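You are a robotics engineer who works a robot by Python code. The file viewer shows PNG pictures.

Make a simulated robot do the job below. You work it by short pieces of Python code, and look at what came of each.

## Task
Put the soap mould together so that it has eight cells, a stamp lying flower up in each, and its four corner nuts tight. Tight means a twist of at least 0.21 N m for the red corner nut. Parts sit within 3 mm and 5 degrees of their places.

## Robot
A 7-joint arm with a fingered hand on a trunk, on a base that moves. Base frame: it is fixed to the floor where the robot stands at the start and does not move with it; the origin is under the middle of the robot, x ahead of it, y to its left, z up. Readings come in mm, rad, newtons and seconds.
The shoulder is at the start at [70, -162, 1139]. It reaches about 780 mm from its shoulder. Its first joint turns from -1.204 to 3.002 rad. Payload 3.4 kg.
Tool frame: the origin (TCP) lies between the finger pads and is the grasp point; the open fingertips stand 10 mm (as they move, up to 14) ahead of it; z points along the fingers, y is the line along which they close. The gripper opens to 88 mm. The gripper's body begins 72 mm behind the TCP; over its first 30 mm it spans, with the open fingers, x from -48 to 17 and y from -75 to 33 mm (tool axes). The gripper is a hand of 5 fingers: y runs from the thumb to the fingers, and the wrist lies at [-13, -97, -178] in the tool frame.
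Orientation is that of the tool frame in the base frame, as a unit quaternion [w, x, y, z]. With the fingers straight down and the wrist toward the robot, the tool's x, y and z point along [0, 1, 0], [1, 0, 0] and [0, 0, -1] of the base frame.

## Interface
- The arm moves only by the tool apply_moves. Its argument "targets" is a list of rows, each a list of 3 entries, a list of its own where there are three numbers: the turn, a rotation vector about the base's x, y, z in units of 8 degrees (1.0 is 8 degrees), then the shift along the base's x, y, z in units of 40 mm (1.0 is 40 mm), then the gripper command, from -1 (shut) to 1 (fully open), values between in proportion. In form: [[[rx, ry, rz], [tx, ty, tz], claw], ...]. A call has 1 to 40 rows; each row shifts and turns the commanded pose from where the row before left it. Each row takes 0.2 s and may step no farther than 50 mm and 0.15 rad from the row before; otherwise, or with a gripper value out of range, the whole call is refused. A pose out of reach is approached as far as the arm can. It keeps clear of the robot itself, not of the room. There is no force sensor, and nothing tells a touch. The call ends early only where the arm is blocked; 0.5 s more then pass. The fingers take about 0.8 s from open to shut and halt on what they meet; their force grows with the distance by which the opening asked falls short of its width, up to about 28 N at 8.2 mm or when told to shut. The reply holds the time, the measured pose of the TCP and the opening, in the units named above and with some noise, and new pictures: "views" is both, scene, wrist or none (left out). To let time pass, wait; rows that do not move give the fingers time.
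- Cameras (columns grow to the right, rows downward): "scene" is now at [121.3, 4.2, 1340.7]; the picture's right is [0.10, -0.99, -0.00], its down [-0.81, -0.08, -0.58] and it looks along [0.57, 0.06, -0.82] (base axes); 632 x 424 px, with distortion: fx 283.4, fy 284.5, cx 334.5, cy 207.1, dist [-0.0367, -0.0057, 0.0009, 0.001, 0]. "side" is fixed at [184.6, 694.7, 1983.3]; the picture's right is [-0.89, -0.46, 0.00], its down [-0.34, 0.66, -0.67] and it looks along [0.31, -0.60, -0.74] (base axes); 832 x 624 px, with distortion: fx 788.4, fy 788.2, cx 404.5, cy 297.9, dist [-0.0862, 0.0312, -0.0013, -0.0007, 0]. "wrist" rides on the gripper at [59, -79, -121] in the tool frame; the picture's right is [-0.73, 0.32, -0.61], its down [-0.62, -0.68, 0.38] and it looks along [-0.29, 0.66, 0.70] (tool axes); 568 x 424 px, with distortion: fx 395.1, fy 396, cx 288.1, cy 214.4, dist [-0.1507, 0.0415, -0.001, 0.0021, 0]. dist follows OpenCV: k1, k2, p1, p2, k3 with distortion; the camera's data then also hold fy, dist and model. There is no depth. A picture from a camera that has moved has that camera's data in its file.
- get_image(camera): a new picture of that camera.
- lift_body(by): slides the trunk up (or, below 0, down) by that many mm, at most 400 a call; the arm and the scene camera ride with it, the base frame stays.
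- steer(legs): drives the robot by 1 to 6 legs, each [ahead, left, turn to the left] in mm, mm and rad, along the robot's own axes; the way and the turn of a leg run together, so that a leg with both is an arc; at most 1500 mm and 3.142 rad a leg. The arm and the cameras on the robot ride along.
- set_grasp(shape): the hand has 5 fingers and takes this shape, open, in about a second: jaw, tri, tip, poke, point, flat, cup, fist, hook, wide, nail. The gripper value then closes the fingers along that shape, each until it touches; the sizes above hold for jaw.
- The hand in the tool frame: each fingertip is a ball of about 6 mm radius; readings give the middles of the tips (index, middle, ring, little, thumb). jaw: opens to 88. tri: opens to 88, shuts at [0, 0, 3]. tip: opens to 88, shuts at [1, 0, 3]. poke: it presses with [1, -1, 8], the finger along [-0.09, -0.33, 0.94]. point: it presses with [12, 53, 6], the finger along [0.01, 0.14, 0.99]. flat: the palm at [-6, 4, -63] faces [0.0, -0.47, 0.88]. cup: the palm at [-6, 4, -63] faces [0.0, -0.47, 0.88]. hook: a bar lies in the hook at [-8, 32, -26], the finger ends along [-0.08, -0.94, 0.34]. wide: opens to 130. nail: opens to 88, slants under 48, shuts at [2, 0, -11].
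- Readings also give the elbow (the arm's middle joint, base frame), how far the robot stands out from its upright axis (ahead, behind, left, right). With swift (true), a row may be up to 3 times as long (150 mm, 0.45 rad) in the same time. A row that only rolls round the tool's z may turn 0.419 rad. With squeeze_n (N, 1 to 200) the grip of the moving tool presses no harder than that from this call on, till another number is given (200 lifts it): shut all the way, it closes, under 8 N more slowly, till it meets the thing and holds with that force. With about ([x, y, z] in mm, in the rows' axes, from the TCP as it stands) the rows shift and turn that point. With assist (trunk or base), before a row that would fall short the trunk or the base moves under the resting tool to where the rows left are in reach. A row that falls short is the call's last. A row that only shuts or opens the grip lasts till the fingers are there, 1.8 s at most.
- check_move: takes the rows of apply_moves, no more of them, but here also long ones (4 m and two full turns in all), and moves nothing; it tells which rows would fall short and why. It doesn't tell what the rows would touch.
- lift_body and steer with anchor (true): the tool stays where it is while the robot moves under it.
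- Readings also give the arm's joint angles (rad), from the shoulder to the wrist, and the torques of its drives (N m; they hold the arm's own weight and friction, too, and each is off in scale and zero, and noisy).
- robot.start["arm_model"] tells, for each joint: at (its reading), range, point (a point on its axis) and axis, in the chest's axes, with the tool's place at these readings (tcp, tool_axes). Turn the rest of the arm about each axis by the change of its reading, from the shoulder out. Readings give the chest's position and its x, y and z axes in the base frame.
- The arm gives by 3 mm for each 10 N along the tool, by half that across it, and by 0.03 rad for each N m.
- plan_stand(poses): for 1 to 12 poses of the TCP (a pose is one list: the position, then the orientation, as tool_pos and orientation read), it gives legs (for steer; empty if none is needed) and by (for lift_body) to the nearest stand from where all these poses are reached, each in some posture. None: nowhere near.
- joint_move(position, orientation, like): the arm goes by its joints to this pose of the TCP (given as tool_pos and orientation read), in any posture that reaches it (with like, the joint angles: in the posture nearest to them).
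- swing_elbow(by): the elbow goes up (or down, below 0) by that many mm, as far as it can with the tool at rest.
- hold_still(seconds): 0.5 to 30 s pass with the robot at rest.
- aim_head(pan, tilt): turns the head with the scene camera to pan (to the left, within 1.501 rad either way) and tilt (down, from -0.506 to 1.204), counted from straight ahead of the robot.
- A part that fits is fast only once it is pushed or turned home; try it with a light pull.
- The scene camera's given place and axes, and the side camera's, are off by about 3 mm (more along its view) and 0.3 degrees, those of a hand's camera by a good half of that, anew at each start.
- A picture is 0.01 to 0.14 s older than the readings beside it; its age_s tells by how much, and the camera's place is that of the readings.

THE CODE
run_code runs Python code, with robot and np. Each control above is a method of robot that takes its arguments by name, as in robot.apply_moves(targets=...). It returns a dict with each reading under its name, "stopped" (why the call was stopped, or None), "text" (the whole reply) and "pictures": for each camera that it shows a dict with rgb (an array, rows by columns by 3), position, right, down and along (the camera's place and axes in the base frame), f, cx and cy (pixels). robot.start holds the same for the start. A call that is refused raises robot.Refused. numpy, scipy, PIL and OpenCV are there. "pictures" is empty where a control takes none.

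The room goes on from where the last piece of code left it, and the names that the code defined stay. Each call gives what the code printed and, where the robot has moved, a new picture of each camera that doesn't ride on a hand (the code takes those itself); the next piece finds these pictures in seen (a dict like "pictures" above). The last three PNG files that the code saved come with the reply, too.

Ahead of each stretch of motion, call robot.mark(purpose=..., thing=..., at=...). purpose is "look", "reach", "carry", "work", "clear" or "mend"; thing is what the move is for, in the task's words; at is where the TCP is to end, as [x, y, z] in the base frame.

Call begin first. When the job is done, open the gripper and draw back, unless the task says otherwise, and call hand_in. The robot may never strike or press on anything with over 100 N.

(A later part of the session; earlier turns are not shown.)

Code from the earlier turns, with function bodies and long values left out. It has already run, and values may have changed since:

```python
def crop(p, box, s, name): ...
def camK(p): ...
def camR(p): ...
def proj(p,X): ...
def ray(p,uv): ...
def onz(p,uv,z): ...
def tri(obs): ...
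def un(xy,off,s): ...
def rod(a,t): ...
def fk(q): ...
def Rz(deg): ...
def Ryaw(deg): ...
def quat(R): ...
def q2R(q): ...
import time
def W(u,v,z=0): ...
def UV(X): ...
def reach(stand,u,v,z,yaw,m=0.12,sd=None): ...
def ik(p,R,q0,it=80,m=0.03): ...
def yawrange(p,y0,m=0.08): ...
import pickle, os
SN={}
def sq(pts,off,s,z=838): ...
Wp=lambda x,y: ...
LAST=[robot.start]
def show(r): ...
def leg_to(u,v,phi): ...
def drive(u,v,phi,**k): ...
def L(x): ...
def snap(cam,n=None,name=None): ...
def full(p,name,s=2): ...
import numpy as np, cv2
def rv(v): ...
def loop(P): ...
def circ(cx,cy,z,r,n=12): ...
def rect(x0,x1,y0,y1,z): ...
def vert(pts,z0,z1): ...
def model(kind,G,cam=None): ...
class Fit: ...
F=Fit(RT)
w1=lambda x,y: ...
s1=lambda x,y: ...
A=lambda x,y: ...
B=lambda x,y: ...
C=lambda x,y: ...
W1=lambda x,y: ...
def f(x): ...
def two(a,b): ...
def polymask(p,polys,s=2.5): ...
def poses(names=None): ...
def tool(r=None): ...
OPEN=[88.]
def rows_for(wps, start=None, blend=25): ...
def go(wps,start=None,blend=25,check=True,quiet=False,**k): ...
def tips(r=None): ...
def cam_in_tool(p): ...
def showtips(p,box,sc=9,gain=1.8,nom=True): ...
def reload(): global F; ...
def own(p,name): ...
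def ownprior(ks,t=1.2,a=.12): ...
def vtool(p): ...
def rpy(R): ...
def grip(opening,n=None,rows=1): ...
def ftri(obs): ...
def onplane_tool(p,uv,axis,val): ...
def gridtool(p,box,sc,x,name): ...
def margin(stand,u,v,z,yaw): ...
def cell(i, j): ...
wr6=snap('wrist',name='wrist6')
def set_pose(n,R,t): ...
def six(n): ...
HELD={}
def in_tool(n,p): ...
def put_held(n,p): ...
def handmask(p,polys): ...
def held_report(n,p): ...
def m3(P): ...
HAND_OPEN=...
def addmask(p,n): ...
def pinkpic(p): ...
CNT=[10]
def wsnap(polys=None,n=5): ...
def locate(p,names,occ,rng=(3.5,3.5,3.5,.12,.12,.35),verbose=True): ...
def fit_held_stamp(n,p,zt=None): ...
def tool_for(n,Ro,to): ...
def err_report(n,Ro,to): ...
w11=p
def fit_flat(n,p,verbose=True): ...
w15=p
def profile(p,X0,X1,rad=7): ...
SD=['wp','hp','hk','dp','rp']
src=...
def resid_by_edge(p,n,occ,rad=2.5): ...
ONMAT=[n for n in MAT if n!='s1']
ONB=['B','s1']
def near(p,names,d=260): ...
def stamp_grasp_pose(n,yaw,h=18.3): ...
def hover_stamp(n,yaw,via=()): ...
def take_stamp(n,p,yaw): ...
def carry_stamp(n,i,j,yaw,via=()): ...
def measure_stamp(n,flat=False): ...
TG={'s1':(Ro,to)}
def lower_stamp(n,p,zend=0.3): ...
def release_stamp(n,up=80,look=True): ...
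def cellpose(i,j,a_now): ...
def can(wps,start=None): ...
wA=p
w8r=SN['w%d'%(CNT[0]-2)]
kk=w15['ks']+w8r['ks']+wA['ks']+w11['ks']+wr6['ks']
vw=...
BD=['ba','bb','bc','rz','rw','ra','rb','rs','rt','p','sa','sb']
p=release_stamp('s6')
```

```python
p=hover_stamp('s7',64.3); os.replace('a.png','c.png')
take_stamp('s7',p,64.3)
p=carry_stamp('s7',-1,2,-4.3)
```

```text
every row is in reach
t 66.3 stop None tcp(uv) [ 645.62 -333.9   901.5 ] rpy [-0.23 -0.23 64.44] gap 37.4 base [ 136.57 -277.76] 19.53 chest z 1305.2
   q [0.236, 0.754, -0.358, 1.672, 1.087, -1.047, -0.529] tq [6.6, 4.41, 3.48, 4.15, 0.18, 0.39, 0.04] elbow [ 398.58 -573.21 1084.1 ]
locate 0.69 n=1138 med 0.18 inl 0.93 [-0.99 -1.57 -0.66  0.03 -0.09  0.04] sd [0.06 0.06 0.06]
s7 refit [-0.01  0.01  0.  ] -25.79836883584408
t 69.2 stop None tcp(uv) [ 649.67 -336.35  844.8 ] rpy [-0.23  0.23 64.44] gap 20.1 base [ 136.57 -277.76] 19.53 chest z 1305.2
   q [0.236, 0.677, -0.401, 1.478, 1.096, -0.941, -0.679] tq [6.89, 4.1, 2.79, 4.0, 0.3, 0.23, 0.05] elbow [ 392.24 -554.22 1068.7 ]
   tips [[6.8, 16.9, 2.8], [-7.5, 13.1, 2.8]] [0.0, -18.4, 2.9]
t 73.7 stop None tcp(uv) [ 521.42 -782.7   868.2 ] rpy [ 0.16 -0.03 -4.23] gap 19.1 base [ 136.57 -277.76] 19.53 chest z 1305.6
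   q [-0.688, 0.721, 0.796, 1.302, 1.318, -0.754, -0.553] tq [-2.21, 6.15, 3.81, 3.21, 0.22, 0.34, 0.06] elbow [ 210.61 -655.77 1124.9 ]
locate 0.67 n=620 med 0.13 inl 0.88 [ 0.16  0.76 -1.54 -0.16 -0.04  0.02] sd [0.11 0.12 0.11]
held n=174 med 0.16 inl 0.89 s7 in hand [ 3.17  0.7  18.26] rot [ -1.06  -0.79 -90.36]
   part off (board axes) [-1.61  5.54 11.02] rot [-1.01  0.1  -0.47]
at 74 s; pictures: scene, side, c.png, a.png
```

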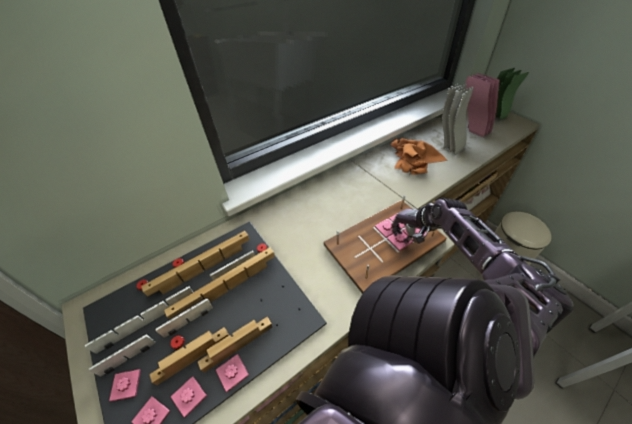

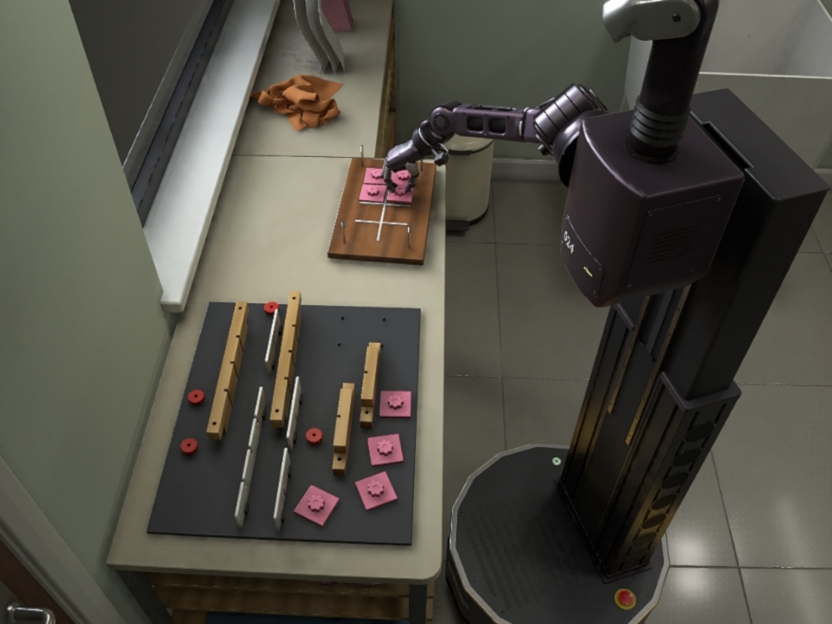

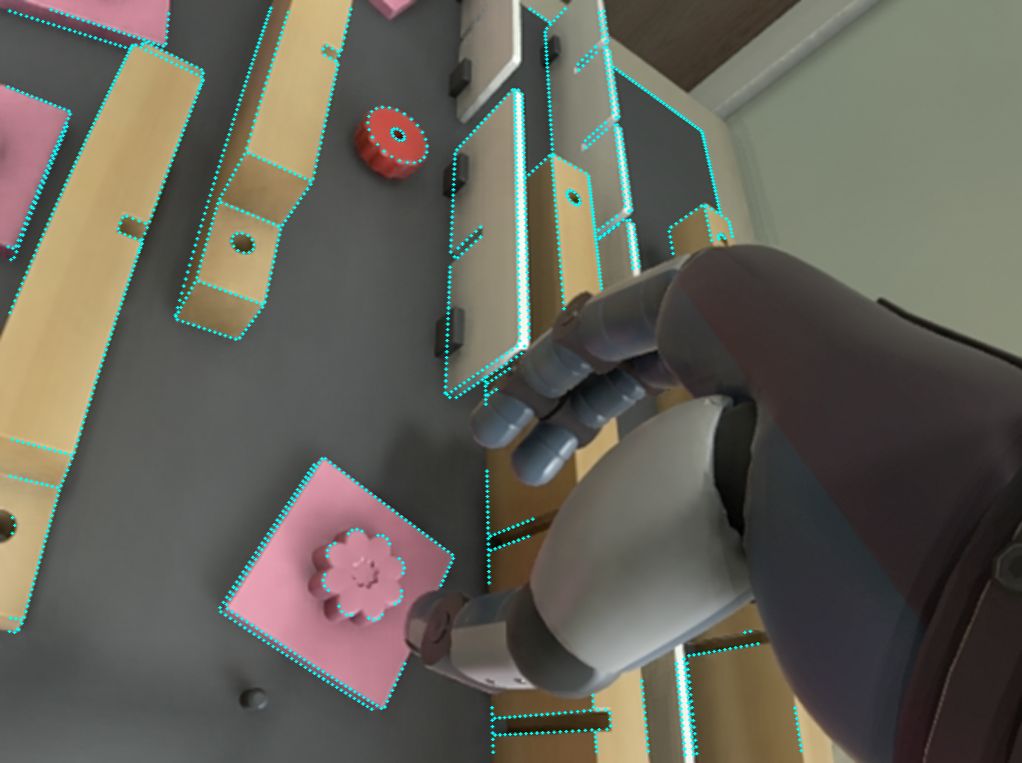

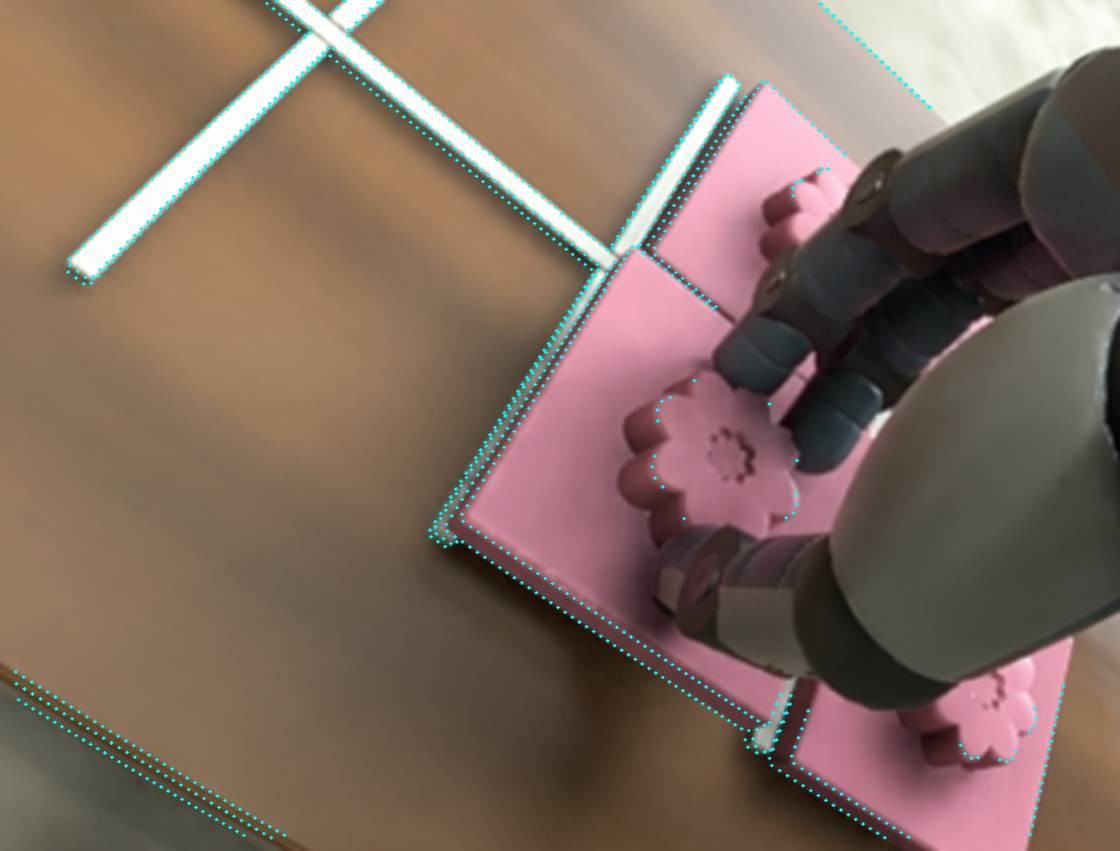

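```python
def lower_stamp(n,p,zend=-0.3):
    Ro,to=TG[n]; Rn,tn=F.pose(n); t,R=vtool(p); da=(F.G[n+'.a']-np.degrees(np.arctan2(Ro[1,0],Ro[0,0]))+180)%360-180
    kn=tn+Rn@[0,0,8]; d=to-kn; d[2]=0; dz=tn[2]-to[2]-zend; R1=Rz(-da)@R
    go([(t+d-[0,0,dz*.45],R1,None,4),(t+d-[0,0,dz],R1,None,4)],start=(t,R),blend=2)
    return measure_stamp(n,flat=zend<1)
p=lower_stamp('s7',p,zend=4.5)
p=lower_stamp('s7',p)
```

```text
t 75.0 stop None tcp(uv) [ 522.8  -789.42  861.6 ] rpy [ 0.16 -0.03 -4.32] gap 19.1 base [ 136.57 -277.76] 19.53 chest z 1305.6
   q [-0.654, 0.73, 0.784, 1.236, 1.347, -0.75, -0.614] tq [-1.64, 6.37, 3.43, 3.22, 0.22, 0.34, 0.06] elbow [ 218.   -650.84 1120.5 ]
locate 0.70 n=657 med 0.16 inl 0.88 [ 0.13  0.93 -0.57 -0.11 -0.04  0.01] sd [0.08 0.1  0.08]
held n=142 med 0.13 inl 0.85 s7 in hand [ 3.18  0.59 17.94] rot [ -1.12  -0.61 -90.19]
   part off (board axes) [-0.08 -1.84  4.19] rot [-0.9   0.17 -0.3 ]
t 75.7 stop None tcp(uv) [ 520.98 -788.12  856.6 ] rpy [ 0.22 -0.12 -3.75] gap 19.1 base [ 136.57 -277.76] 19.53 chest z 1305.6
   q [-0.642, 0.726, 0.777, 1.22, 1.36, -0.747, -0.642] tq [-1.34, 6.37, 3.51, 2.99, 0.23, 0.32, 0.03] elbow [ 218.43 -653.46 1120.3 ]
locate 0.67 n=661 med 0.16 inl 0.89 [-0.24  2.76 -0.66 -0.08 -0.1   0.01] sd [0.07 0.1  0.08]
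held n=134 med 0.14 inl 0.81 s7 in hand [ 3.29  0.79 18.38] rot [ -0.37  -0.23 -90.25]
   part off (board axes) [ 0.07 -0.09 -0.12] rot [-0.12 -0.12  0.21]
flat n=134 med 0.15 inl 0.81    part off (board axes) [-0.01 -0.04  0.  ] rot [0.   0.   0.22]
at 76 s; pictures: scene, side, a.png
```

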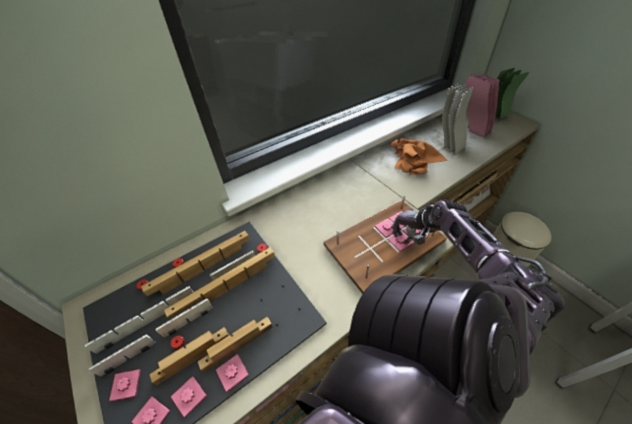

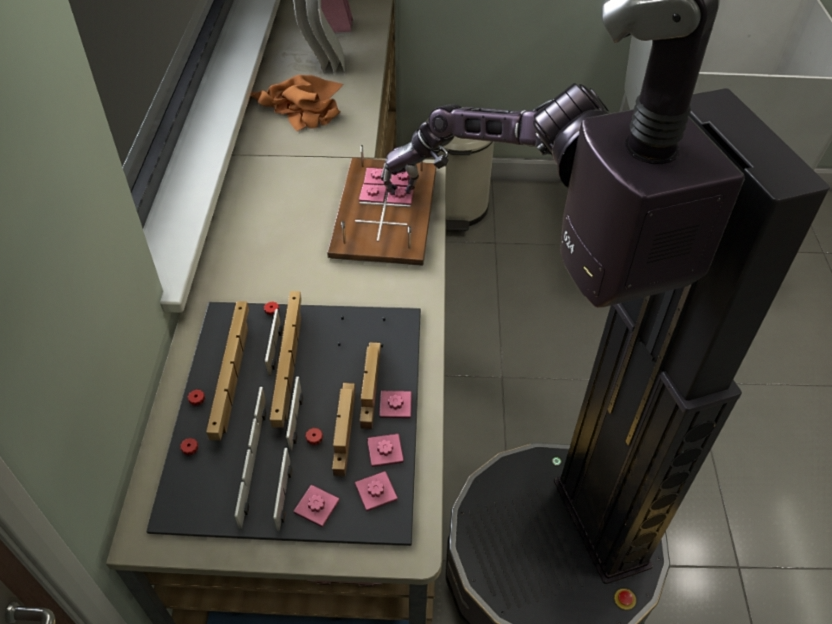

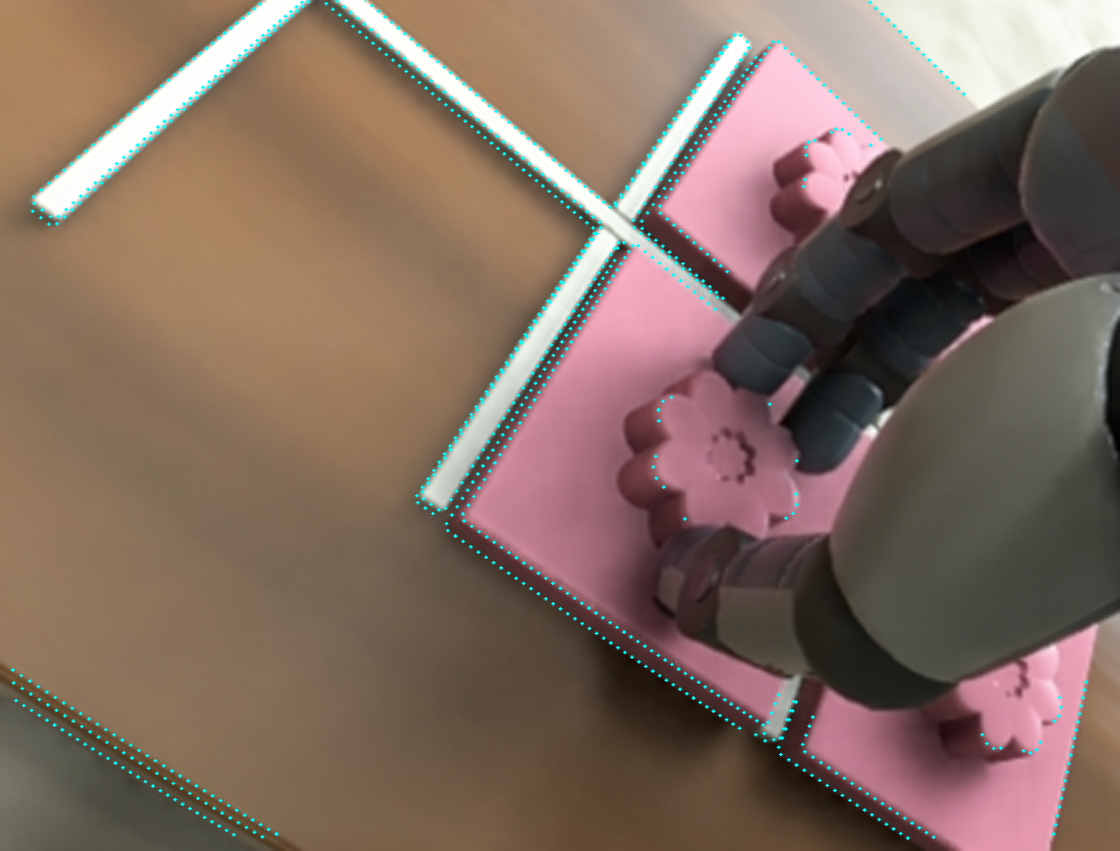

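```python
p=release_stamp('s7')
p=hover_stamp('s2',64.8); os.replace('a.png','c.png')
take_stamp('s2',p,64.8)
p=carry_stamp('s2',1,0,-4.3)
```

```text
locate 0.74 n=855 med 0.13 inl 0.92 [-0.6   2.85 -2.22 -0.18 -0.15 -0.05] sd [0.14 0.17 0.13]
   part off (board axes) [-0.53  0.28  0.  ] rot [0.   0.   0.15]
every row is in reach
t 84.1 stop None tcp(uv) [626.18 -38.79 901.8 ] rpy [ 0.23  0.11 65.13] gap 35.7 base [ 136.57 -277.76] 19.53 chest z 1305.2
   q [0.714, 0.154, -0.906, 1.264, 0.651, -0.998, -0.03] tq [10.92, -1.07, 2.73, 4.63, 0.07, 0.37, 0.04] elbow [ 465.18 -359.37 1081.4 ]
locate 0.75 n=346 med 0.13 inl 0.93 [ 0.28 -0.99  1.36  0.08  0.09  0.21] sd [0.16 0.2  0.16]
s2 refit [ 0.05 -0.04  0.  ] -25.156109443930376
t 86.7 stop None tcp(uv) [629.06 -34.28 845.5 ] rpy [-0.23  0.12 65.13] gap 19.9 base [ 136.57 -277.76] 19.53 chest z 1305.2
   q [0.695, 0.082, -0.923, 1.018, 0.667, -0.815, -0.143] tq [10.98, -1.31, 2.27, 4.54, 0.09, 0.33, 0.02] elbow [ 454.23 -338.67 1080.  ]
   tips [[7.4, 13.9, 4.0], [-6.2, 13.4, 3.6]] [-0.3, -21.2, 2.9]
t 92.0 stop None tcp(uv) [ 592.91 -667.55  869.4 ] rpy [ 0.16 -0.03 -4.74] gap 16.9 base [ 136.57 -277.76] 19.53 chest z 1304.6
   q [-0.686, 0.944, 0.365, 1.599, 0.808, -0.585, 0.38] tq [0.57, 5.73, 3.96, 2.61, -0.18, 0.38, 0.03] elbow [ 254.07 -675.9  1155.3 ]
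locate 0.65 n=503 med 0.30 inl 0.69 [-2.48  0.4  -0.17  0.04 -0.25 -0.05] sd [0.15 0.13 0.16]
held n=168 med 0.24 inl 0.65 s2 in hand [ 0.34 -2.16 18.42] rot [ -0.01   1.5  -89.96]
   part off (board axes) [-2.87  2.61 12.09] rot [ 1.16  0.74 -0.27]
at 92 s; pictures: scene, side, b.png, c.png, a.png
```

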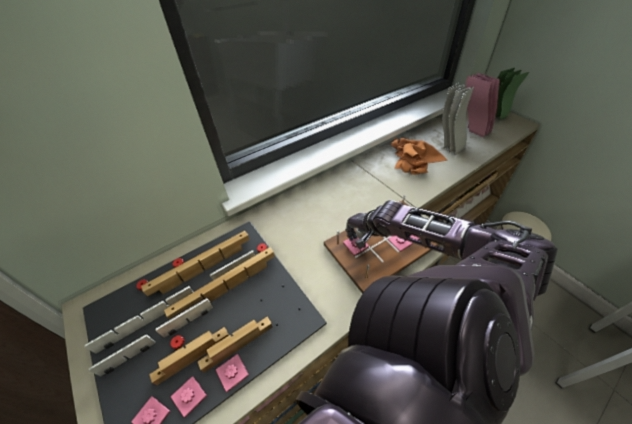

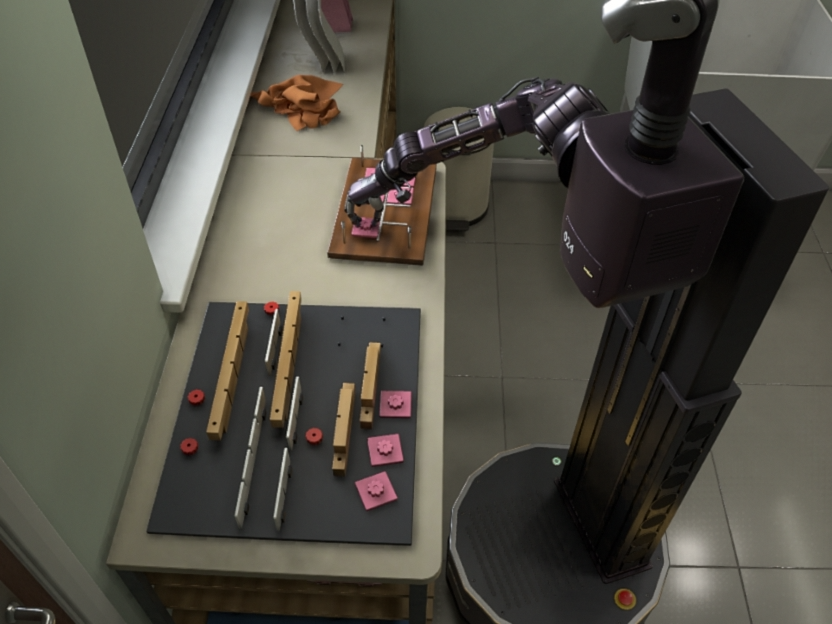

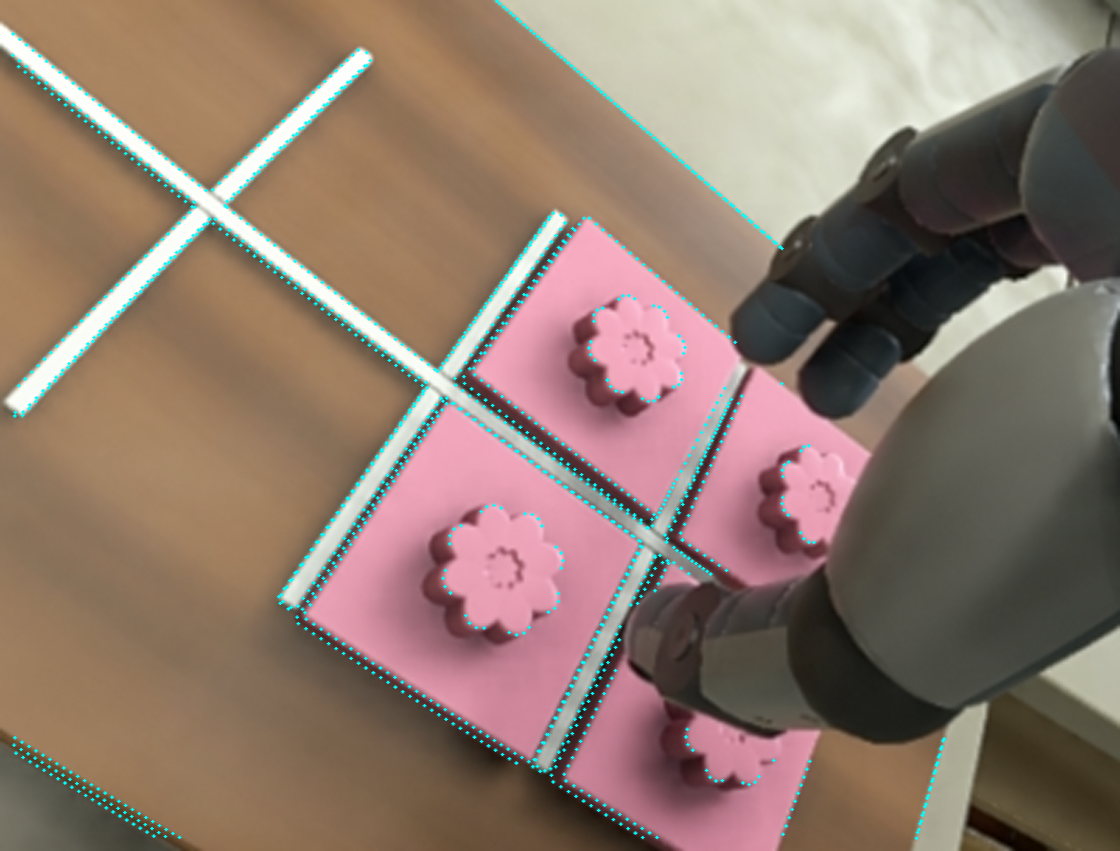

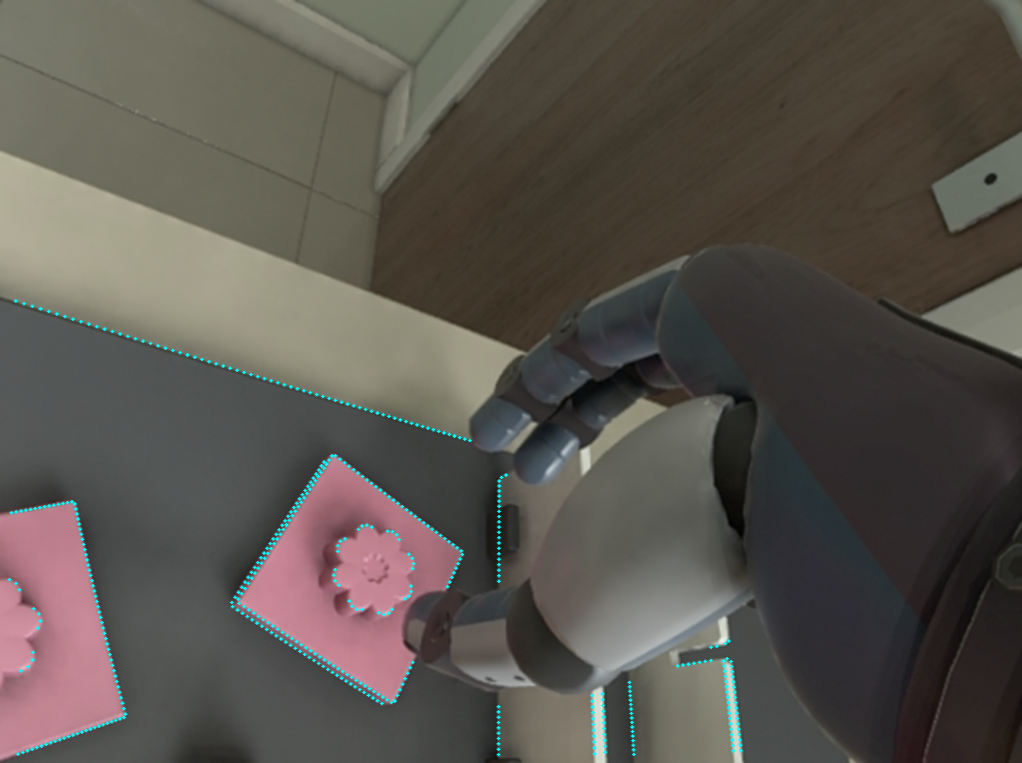

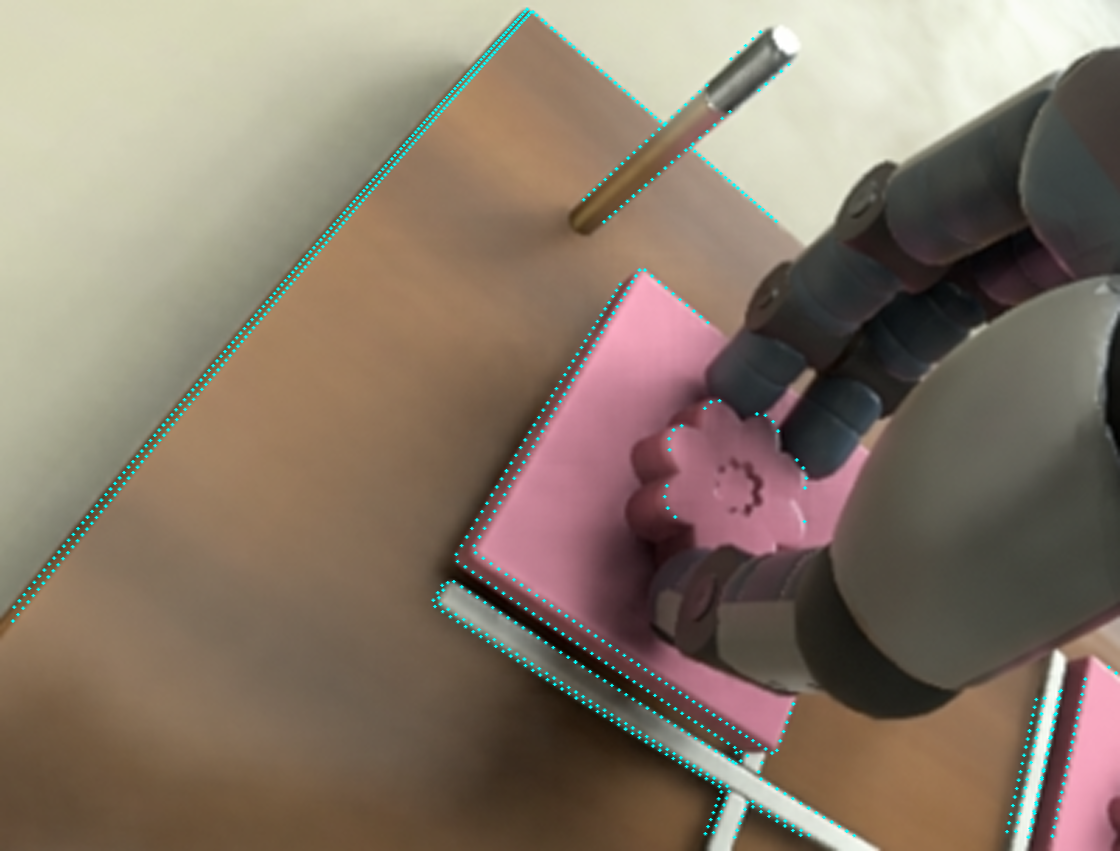

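```python
src=src.replace("m['w']=np.minimum(1,b/20)**.5*np.where(near,.25,1);","m['w']=np.minimum(1,b/20)**.5*np.where(near,.25,1)*np.minimum(1,80/step/np.bincount(m['idx'])[m['idx']]);")
src=src.replace("GG.append(gaussian_filter(pk,(0,1.6))*4);","GG.append(gaussian_filter(pk,(0,1.6))*4*np.minimum(1,80/step/np.bincount(m['idx'])[m['idx']])[:,None]);")
src=src.replace("    def res1(","""    def score(s,p,names,occ=None,step=4):
        M=s.match(p,names,2,occ,step); RO=s.cam(p)
        return sum((m['w']*np.exp(-.5*(s.res1(p,n,m,s.G,RO)/.4)**2)).sum() for n,m in M.items())
    def multi(s,p,names,occ,keys,ranges,prior,K=6,jit=.15,step=4,ps=None):
        G0={k:s.G[k] for k in keys}; s.search(ps or p,names,dict(zip(keys,ranges)),occ=occ,step=step); G1={k:s.G[k] for k in keys}; rg=np.random.default_rng(1); out=[]
        for i in range(K):
            s.G.update(G0 if i==1 else G1)
            if i>1: s.G.update({k:G1[k]+rg.normal()*w*jit for k,w in zip(keys,ranges)})
            s.solve([(p,names,occ)],keys,rads=(3.5,2,1.3) if i else (2,1.3),prior=prior,verbose=False,step=step)
            pen=sum(((s.G[k]-prior[k][0])/prior[k][1])**2 for k in keys if k in prior)
            out.append((s.score(p,names,occ,step)-.5*pen,{k:s.G[k] for k in keys},s.st,s.sd))
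        out.sort(key=lambda x:-x[0]); s.G.update(out[0][1]); s.st,s.sd=out[0][2:]; return out
    def res1(""")
reload()
def locate(p,names,occ,rng=(4,4,4,.15,.15,.35),verbose=True,K=5):
    ks=p['ks']; out=F.multi(p,names,occ,ks,rng,ownprior(ks,2,.1),K=K); r=np.concatenate([x[2] for x in F.st])
    if verbose: print('locate',[round(o[0]) for o in out],'n=%d med %.2f inl %.2f'%(len(r),np.median(np.abs(r)),(np.abs(r)<.6).mean()),np.array([F.G[k] for k in ks]),'sd',np.array([F.sd[k] for k in ks[:3]]))
def fit_held_stamp(n,p):
    put_held(n,p); k6=six(n); x0={k:F.G[k] for k in k6}; pr={k:(x0[k],s) for k,s in zip(k6,[3,3,.6,3,1.5,1.5])}
    out=F.multi(p,[n],[n],k6,[4.5,4.5,1,4,2,2],pr,K=8,step=3,ps=pinkpic(p))
    r=F.st[0][2]; print('held',[round(o[0]) for o in out],'med %.2f inl %.2f'%(np.median(np.abs(r)),(np.abs(r)<.6).mean()),end=' '); held_report(n,p)
t0=time.time(); n='s2'
for k in p['ks']: F.G[k]=0.
put_held(n,p); occ=ONB+[n]; locate(p,ONB,occ); fit_held_stamp(n,p); err_report(n,*TG[n]); print(time.time()-t0)
F.draw(p,occ,'a.png',box=(0,120,400,424),occ=occ,gain=1.2,sc=3);
```

```text
locate [195, 195, 195, 195, 158] n=419 med 0.23 inl 0.77 [-2.46  0.42  0.19  0.08 -0.19  0.  ] sd [0.17 0.14 0.19]
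held [90, 90, 90, 90, 77, 61, 45, 42] med 0.16 inl 0.84 s2 in hand [ 0.17 -1.99 18.71] rot [  0.56  -0.   -89.57]
   part off (board axes) [-2.8   2.6  12.03] rot [ 0.6  -0.52  0.16]
5.088846921920776
at 92 s; pictures: a.png
```

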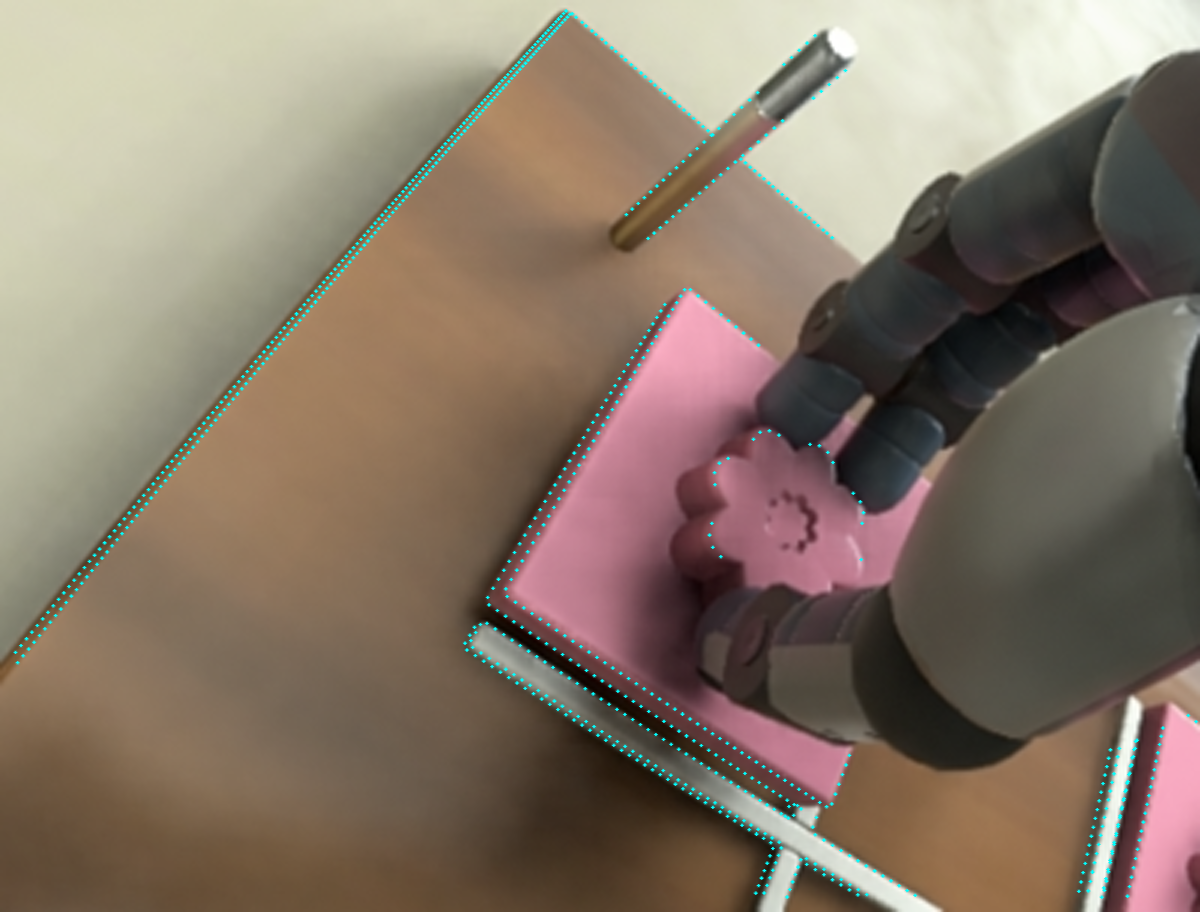

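```python
p=lower_stamp('s2',p,zend=4.5)
p=lower_stamp('s2',p)
```

```text
t 93.8 stop None tcp(uv) [ 594.89 -673.23  860.4 ] rpy [ 0.16 -0.03 -4.74] gap 16.9 base [ 136.57 -277.76] 19.53 chest z 1304.6
   q [-0.653, 0.953, 0.323, 1.543, 0.833, -0.552, 0.353] tq [0.49, 6.02, 3.96, 2.55, -0.17, 0.31, 0.07] elbow [ 258.75 -673.46 1152.3 ]
locate [184, 183, 183, 183, 149] n=435 med 0.29 inl 0.73 [-1.41  0.22 -1.51  0.03 -0.15  0.02] sd [0.15 0.14 0.18]
held [95, 95, 95, 90, 89, 74, 49, 39] med 0.18 inl 0.88 s2 in hand [-0.57 -2.09 18.6 ] rot [ -2.02  -2.07 -89.32]
   part off (board axes) [ 0.66 -2.98  1.82] rot [-2.46 -0.16  0.33]
t 94.5 stop None tcp(uv) [ 592.51 -669.13  858.3 ] rpy [ 0.    0.   -5.31] gap 16.9 base [ 136.57 -277.76] 19.53 chest z 1304.5
   q [-0.644, 0.935, 0.323, 1.553, 0.805, -0.567, 0.37] tq [1.21, 6.11, 3.56, 2.59, -0.18, 0.35, 0.05] elbow [ 256.45 -674.37 1147.5 ]
locate [191, 191, 190, 189, 189] n=443 med 0.26 inl 0.75 [ 0.54 -0.92 -0.55  0.05 -0.14  0.09] sd [0.16 0.13 0.17]
held [97, 97, 97, 83, 83, 83, 51, 35] med 0.11 inl 0.86 s2 in hand [-0.04 -1.72 19.08] rot [  0.53  -0.88 -89.31]
   part off (board axes) [ 0.23 -0.25  0.75] rot [-0.08 -1.01 -0.07]
flat n=182 med 0.17 inl 0.78    part off (board axes) [ 0.34 -0.42  0.  ] rot [ 0.    0.   -0.16]
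at 95 s; pictures: scene, side, a.png
```

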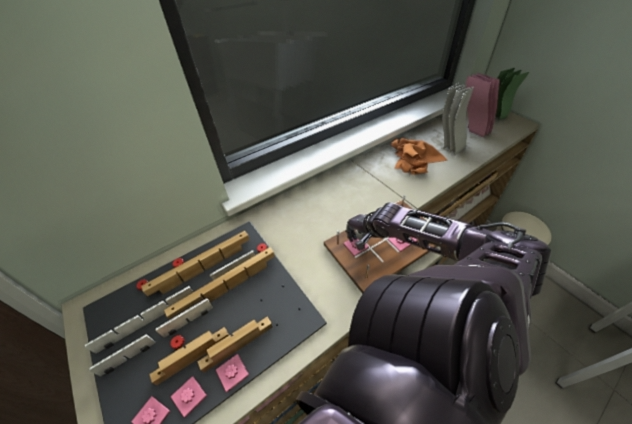

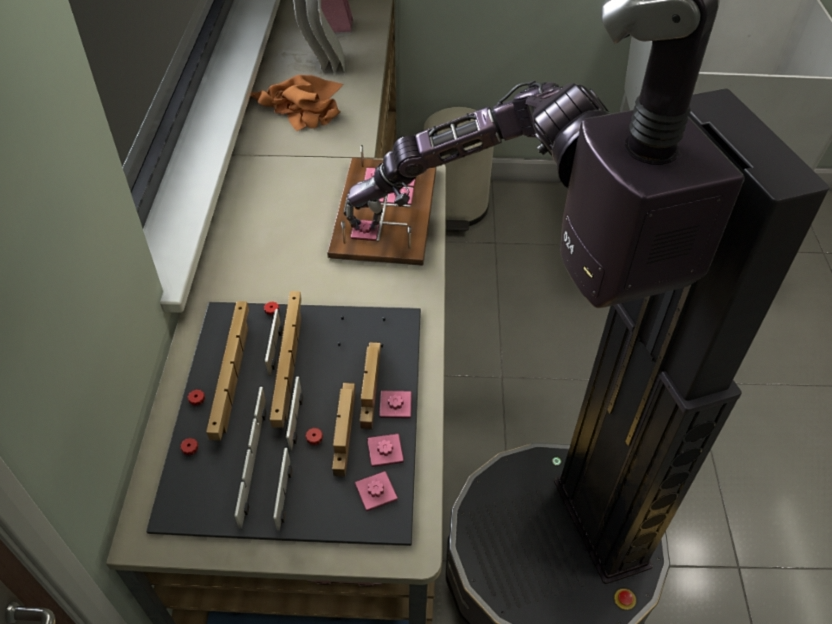

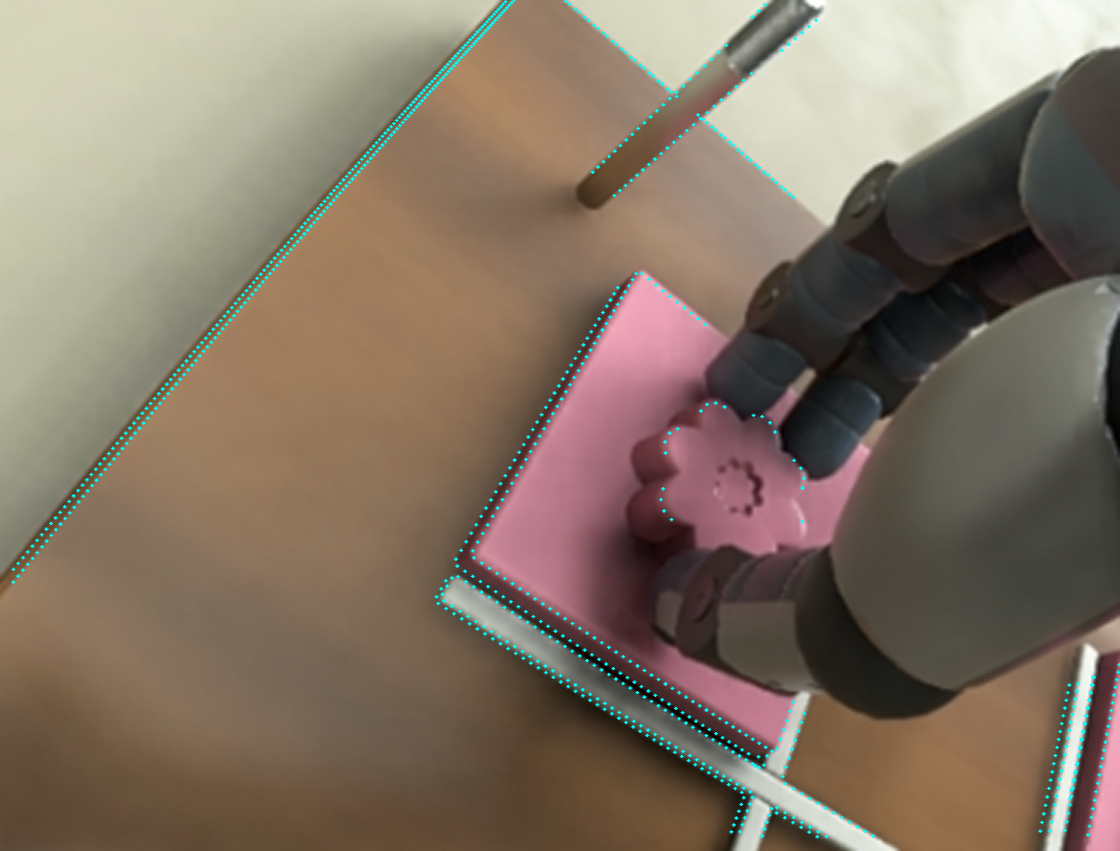

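```python
def go(wps,start=None,blend=25,check=True,quiet=False,rest=0,**k):
    rows,g=rows_for(wps,start,blend); rows+=[[[0,0,0],[0,0,0],rows[-1][2]]]*rest
    if check:
        c=robot.check_move(targets=rows[:40])
        if 'every row is in reach' not in c['text']:
            print('CHECK:',c['text']); raise RuntimeError('out of reach')
    for i in range(0,len(rows),40):
        r=robot.apply_moves(targets=rows[i:i+40],views='none',**k)
        if r['stopped']: break
    OPEN[0]=g; LAST[0]=r
    if not quiet or r['stopped']: show(r)
    return r
def hover_stamp(n,yaw,via=()):
    t,R=stamp_grasp_pose(n,yaw); robot.mark(purpose='reach',thing='stamp',at=L(W(*t)))
    go(list(via)+[(t+[0,0,95],R,38),(t+[0,0,45],R,38,25)],blend=40,rest=2)
    p=wsnap(HAND_OPEN); nm=near(p,ONMAT,330); locate(p,nm,nm,K=3); a0=F.pose(n)[1]
    F.solve([(p,[n],nm)],[n+'.u',n+'.v',n+'.a'],rads=(2,1.5),verbose=False); print(n,'refit',F.pose(n)[1]-a0,F.G[n+'.a'])
    F.draw(p,nm,'c.png',occ=nm,gain=1.4,sc=1.5); return p
def carry_stamp(n,i,j,yaw,via=()):
    Rh=HELD[n][0]; a=np.degrees(np.arctan2(*(Ryaw(yaw)@Rh)[[1,0],0])); Ro,to=cellpose(i,j,a); TG[n]=(Ro,to)
    t,R=tool_for(n,Ro,to); R=Ryaw(rpy(R)[2]); robot.mark(purpose='carry',thing='stamp',at=L(W(*t)))
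    t0,R0=tool(); F.on[n]='zb'
    go([(t0+[0,0,45],R0,None,25),(t0+[0,0,100],R0,None)]+list(via)+[(t+[0,0,95],R,None),(t+[0,0,45],R,None,32),(t+[0,0,11],R,None,18)],blend=30,rest=2)
    return measure_stamp(n)
p=release_stamp('s2')
p=hover_stamp('s3',24.5)
take_stamp('s3',p,24.5)
p=carry_stamp('s3',-1,0,-4.3)
```

```text
locate [126, 125, 125, 125, 90] n=377 med 0.23 inl 0.77 [-1.98  0.27 -0.71 -0.13 -0.03  0.15] sd [0.34 0.19 0.28]
   part off (board axes) [-0.42  0.65  0.  ] rot [0.  0.  0.5]
t 102.5 stop None tcp(uv) [535.86 -67.04 891.9 ] rpy [-0.47 -0.05 24.55] gap 35.5 base [ 136.57 -277.76] 19.53 chest z 1305.0
   q [1.265, 0.15, -2.072, 1.688, 0.473, -1.232, 1.909] tq [10.78, -0.5, 3.56, 1.52, -0.66, -0.08, 0.04] elbow [ 535.05 -329.04 1202.2 ]
locate [207, 207, 122] n=442 med 0.20 inl 0.91 [-1.61  0.12 -1.32 -0.   -0.06 -0.15] sd [0.1  0.19 0.16]
s3 refit [-0.06  0.03  0.  ] 24.40190600513017
t 104.6 stop None tcp(uv) [534.31 -69.19 846.3 ] rpy [ 0.29 -0.14 24.55] gap 18.3 base [ 136.57 -277.76] 19.53 chest z 1305.0
   q [1.155, 0.133, -2.091, 1.553, 0.377, -1.154, 1.92] tq [10.48, -1.03, 3.22, 1.15, -0.64, 0.01, 0.0] elbow [ 520.52 -327.75 1165.5 ]
   tips [[6.8, 15.2, 3.7], [-6.1, 14.1, 2.9]] [0.7, -19.7, 2.5]
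t 110.6 stop None tcp(uv) [ 532.22 -664.41  869.2 ] rpy [-0.38  0.15 -4.32] gap 15.8 base [ 136.57 -277.76] 19.53 chest z 1304.3
   q [1.398, 1.702, -2.527, 1.772, -0.459, -0.4, 2.267] tq [1.6, 1.15, 2.15, 0.38, -0.27, -0.2, 0.04] elbow [ 330.65 -708.57 1285.5 ]
locate [222, 222, 222, 221, 221] n=451 med 0.22 inl 0.85 [-0.02  0.26 -0.39  0.03 -0.06  0.02] sd [0.14 0.14 0.21]
held [80, 80, 80, 76, 76, 59, 54, 43] med 0.16 inl 0.81 s3 in hand [ 0.91 -1.55 18.54] rot [-0.84  0.89  1.5 ]
   part off (board axes) [-1.36  2.   11.77] rot [-1.07  1.06  1.35]
at 111 s; pictures: scene, side, b.png, c.png, a.png
```

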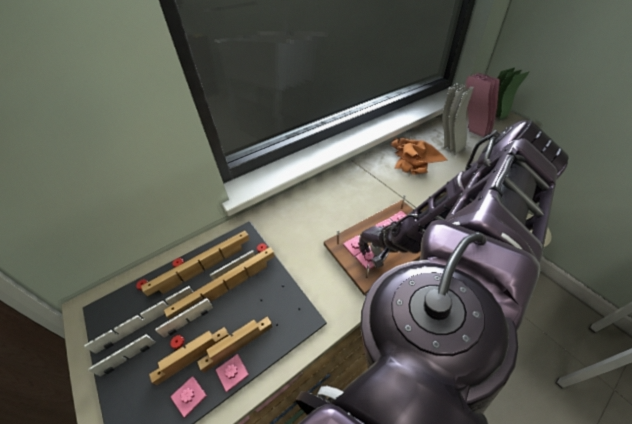

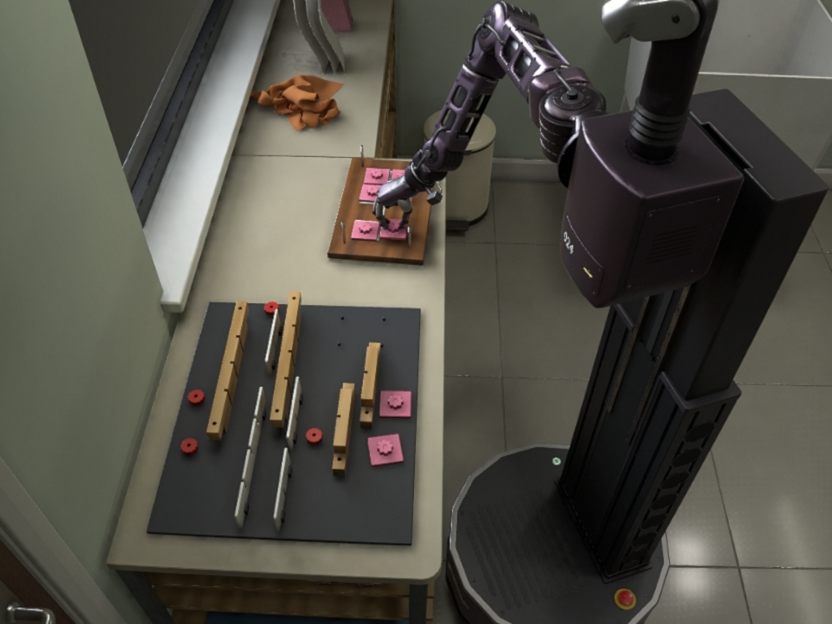

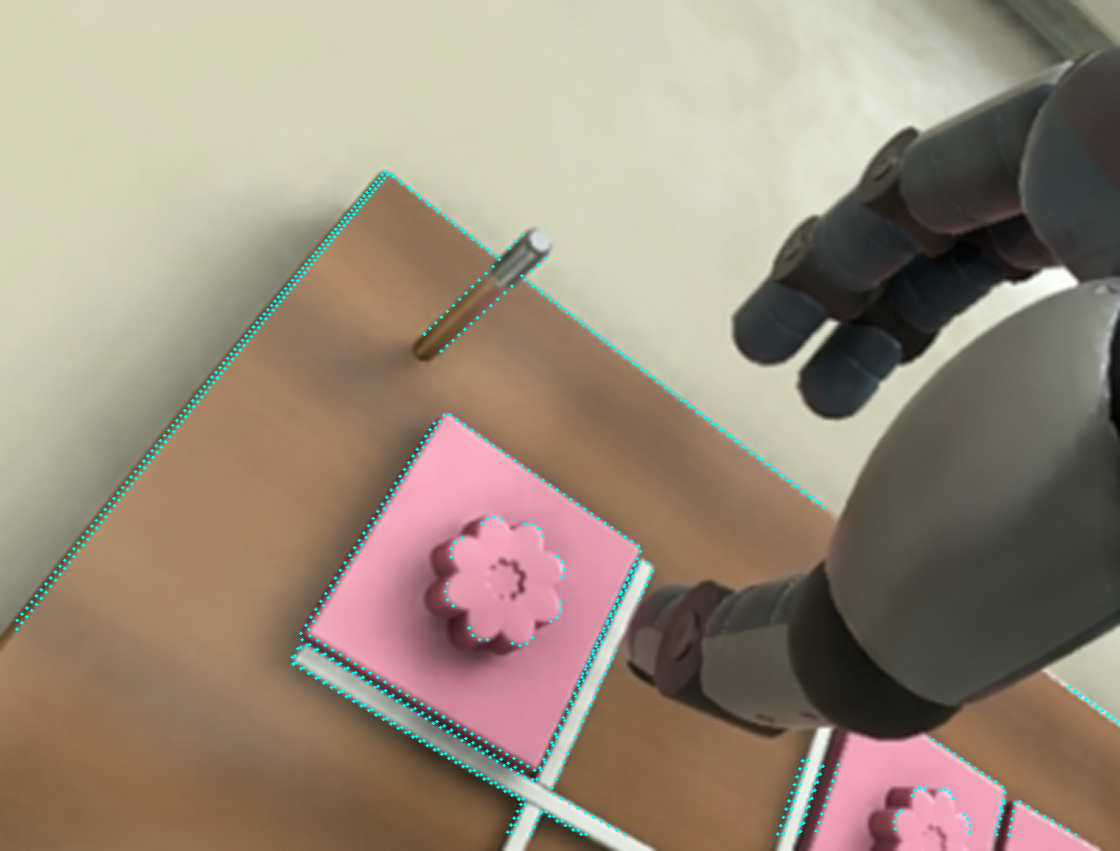

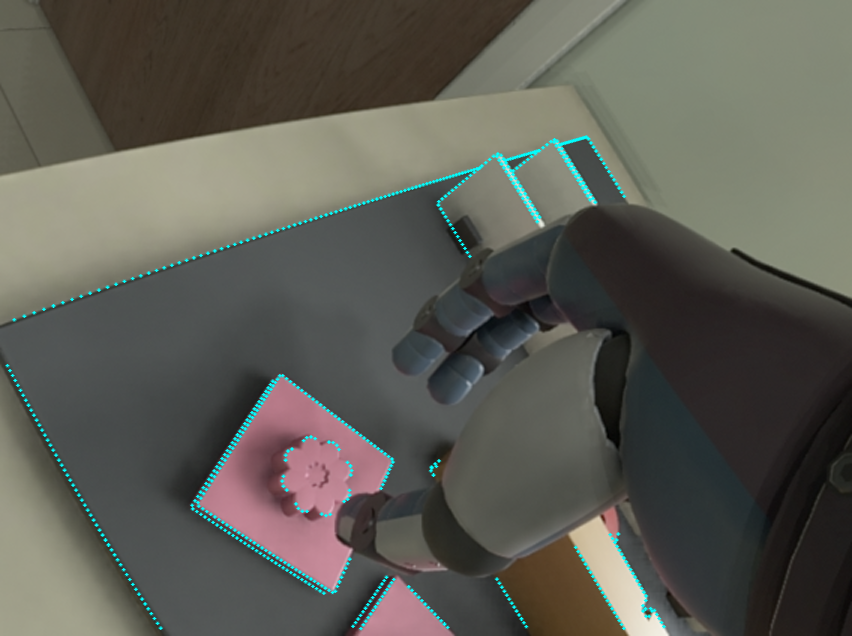

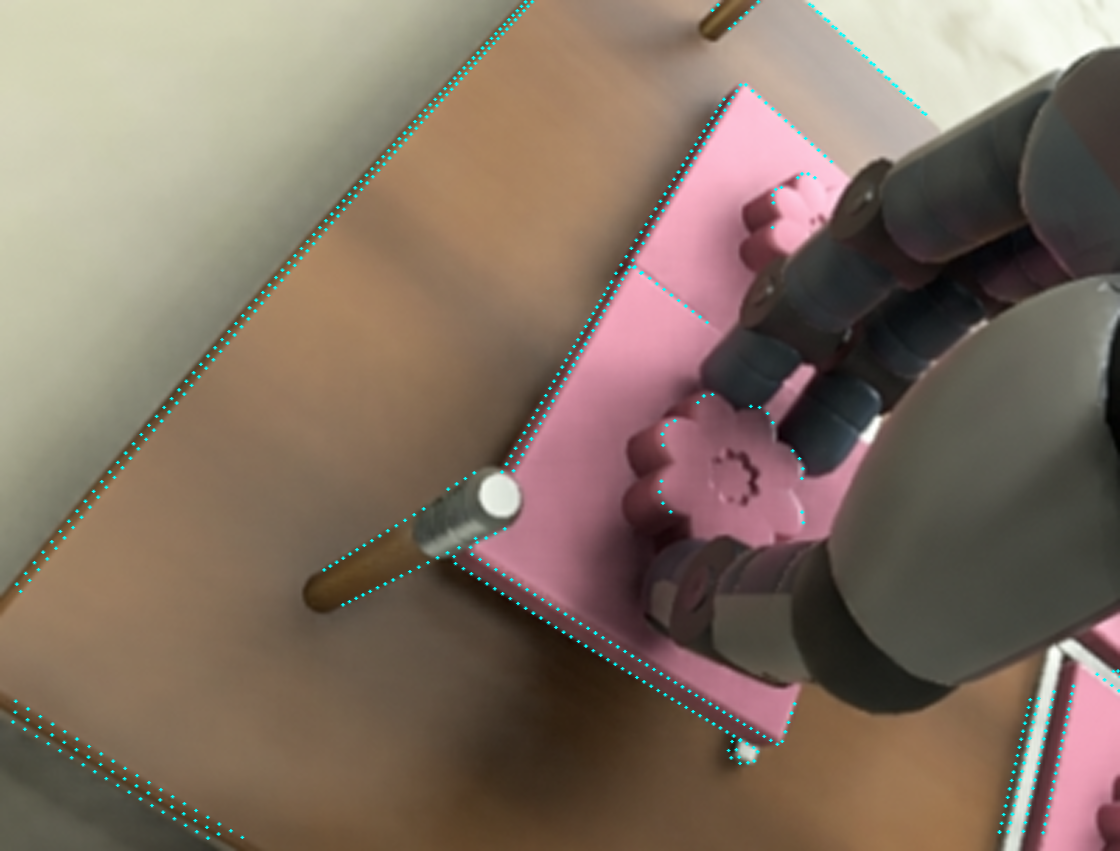

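```python
p=lower_stamp('s3',p,zend=5.5)
p=lower_stamp('s3',p)
```

```text
t 111.6 stop None tcp(uv) [ 533.86 -665.84  862.5 ] rpy [-0.32  0.06 -5.47] gap 15.6 base [ 136.57 -277.76] 19.53 chest z 1306.5
   q [1.395, 1.648, -2.578, 1.737, -0.538, -0.433, 2.41] tq [1.18, 1.0, 2.22, 0.29, -0.07, -0.26, 0.0] elbow [ 342.88 -700.61 1285.3 ]
locate [208, 207, 207, 207, 189] n=440 med 0.25 inl 0.82 [-1.89  0.72 -0.64  0.01 -0.08 -0.06] sd [0.14 0.13 0.2 ]
held [81, 81, 81, 81, 80, 80, 59, 37] med 0.18 inl 0.80 s3 in hand [ 0.66 -1.41 18.39] rot [-1.47 -0.07  2.64]
   part off (board axes) [0.16 0.29 4.39] rot [-1.57 -0.    1.39]
t 112.3 stop None tcp(uv) [ 534.56 -666.94  858.9 ] rpy [-0.07  0.09 -7.12] gap 15.6 base [ 136.57 -277.76] 19.53 chest z 1306.5
   q [1.367, 1.621, -2.578, 1.728, -0.546, -0.463, 2.468] tq [1.33, 1.52, 1.98, -0.38, -0.28, -0.2, 0.05] elbow [ 350.96 -701.74 1284.3 ]
locate [207, 207, 188, 186, 180] n=435 med 0.27 inl 0.85 [-1.2   1.25 -0.94 -0.04 -0.05 -0.07] sd [0.13 0.12 0.17]
held [83, 83, 83, 83, 83, 83, 74, 46] med 0.11 inl 0.80 s3 in hand [ 0.71 -1.29 18.71] rot [-1.17 -0.34  2.64]
   part off (board axes) [-0.57 -0.16  0.62] rot [-1.22 -0.28 -0.16]
flat n=166 med 0.27 inl 0.73    part off (board axes) [-0.38 -0.18  0.  ] rot [0.   0.   0.13]
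at 112 s; pictures: scene, side, a.png
```

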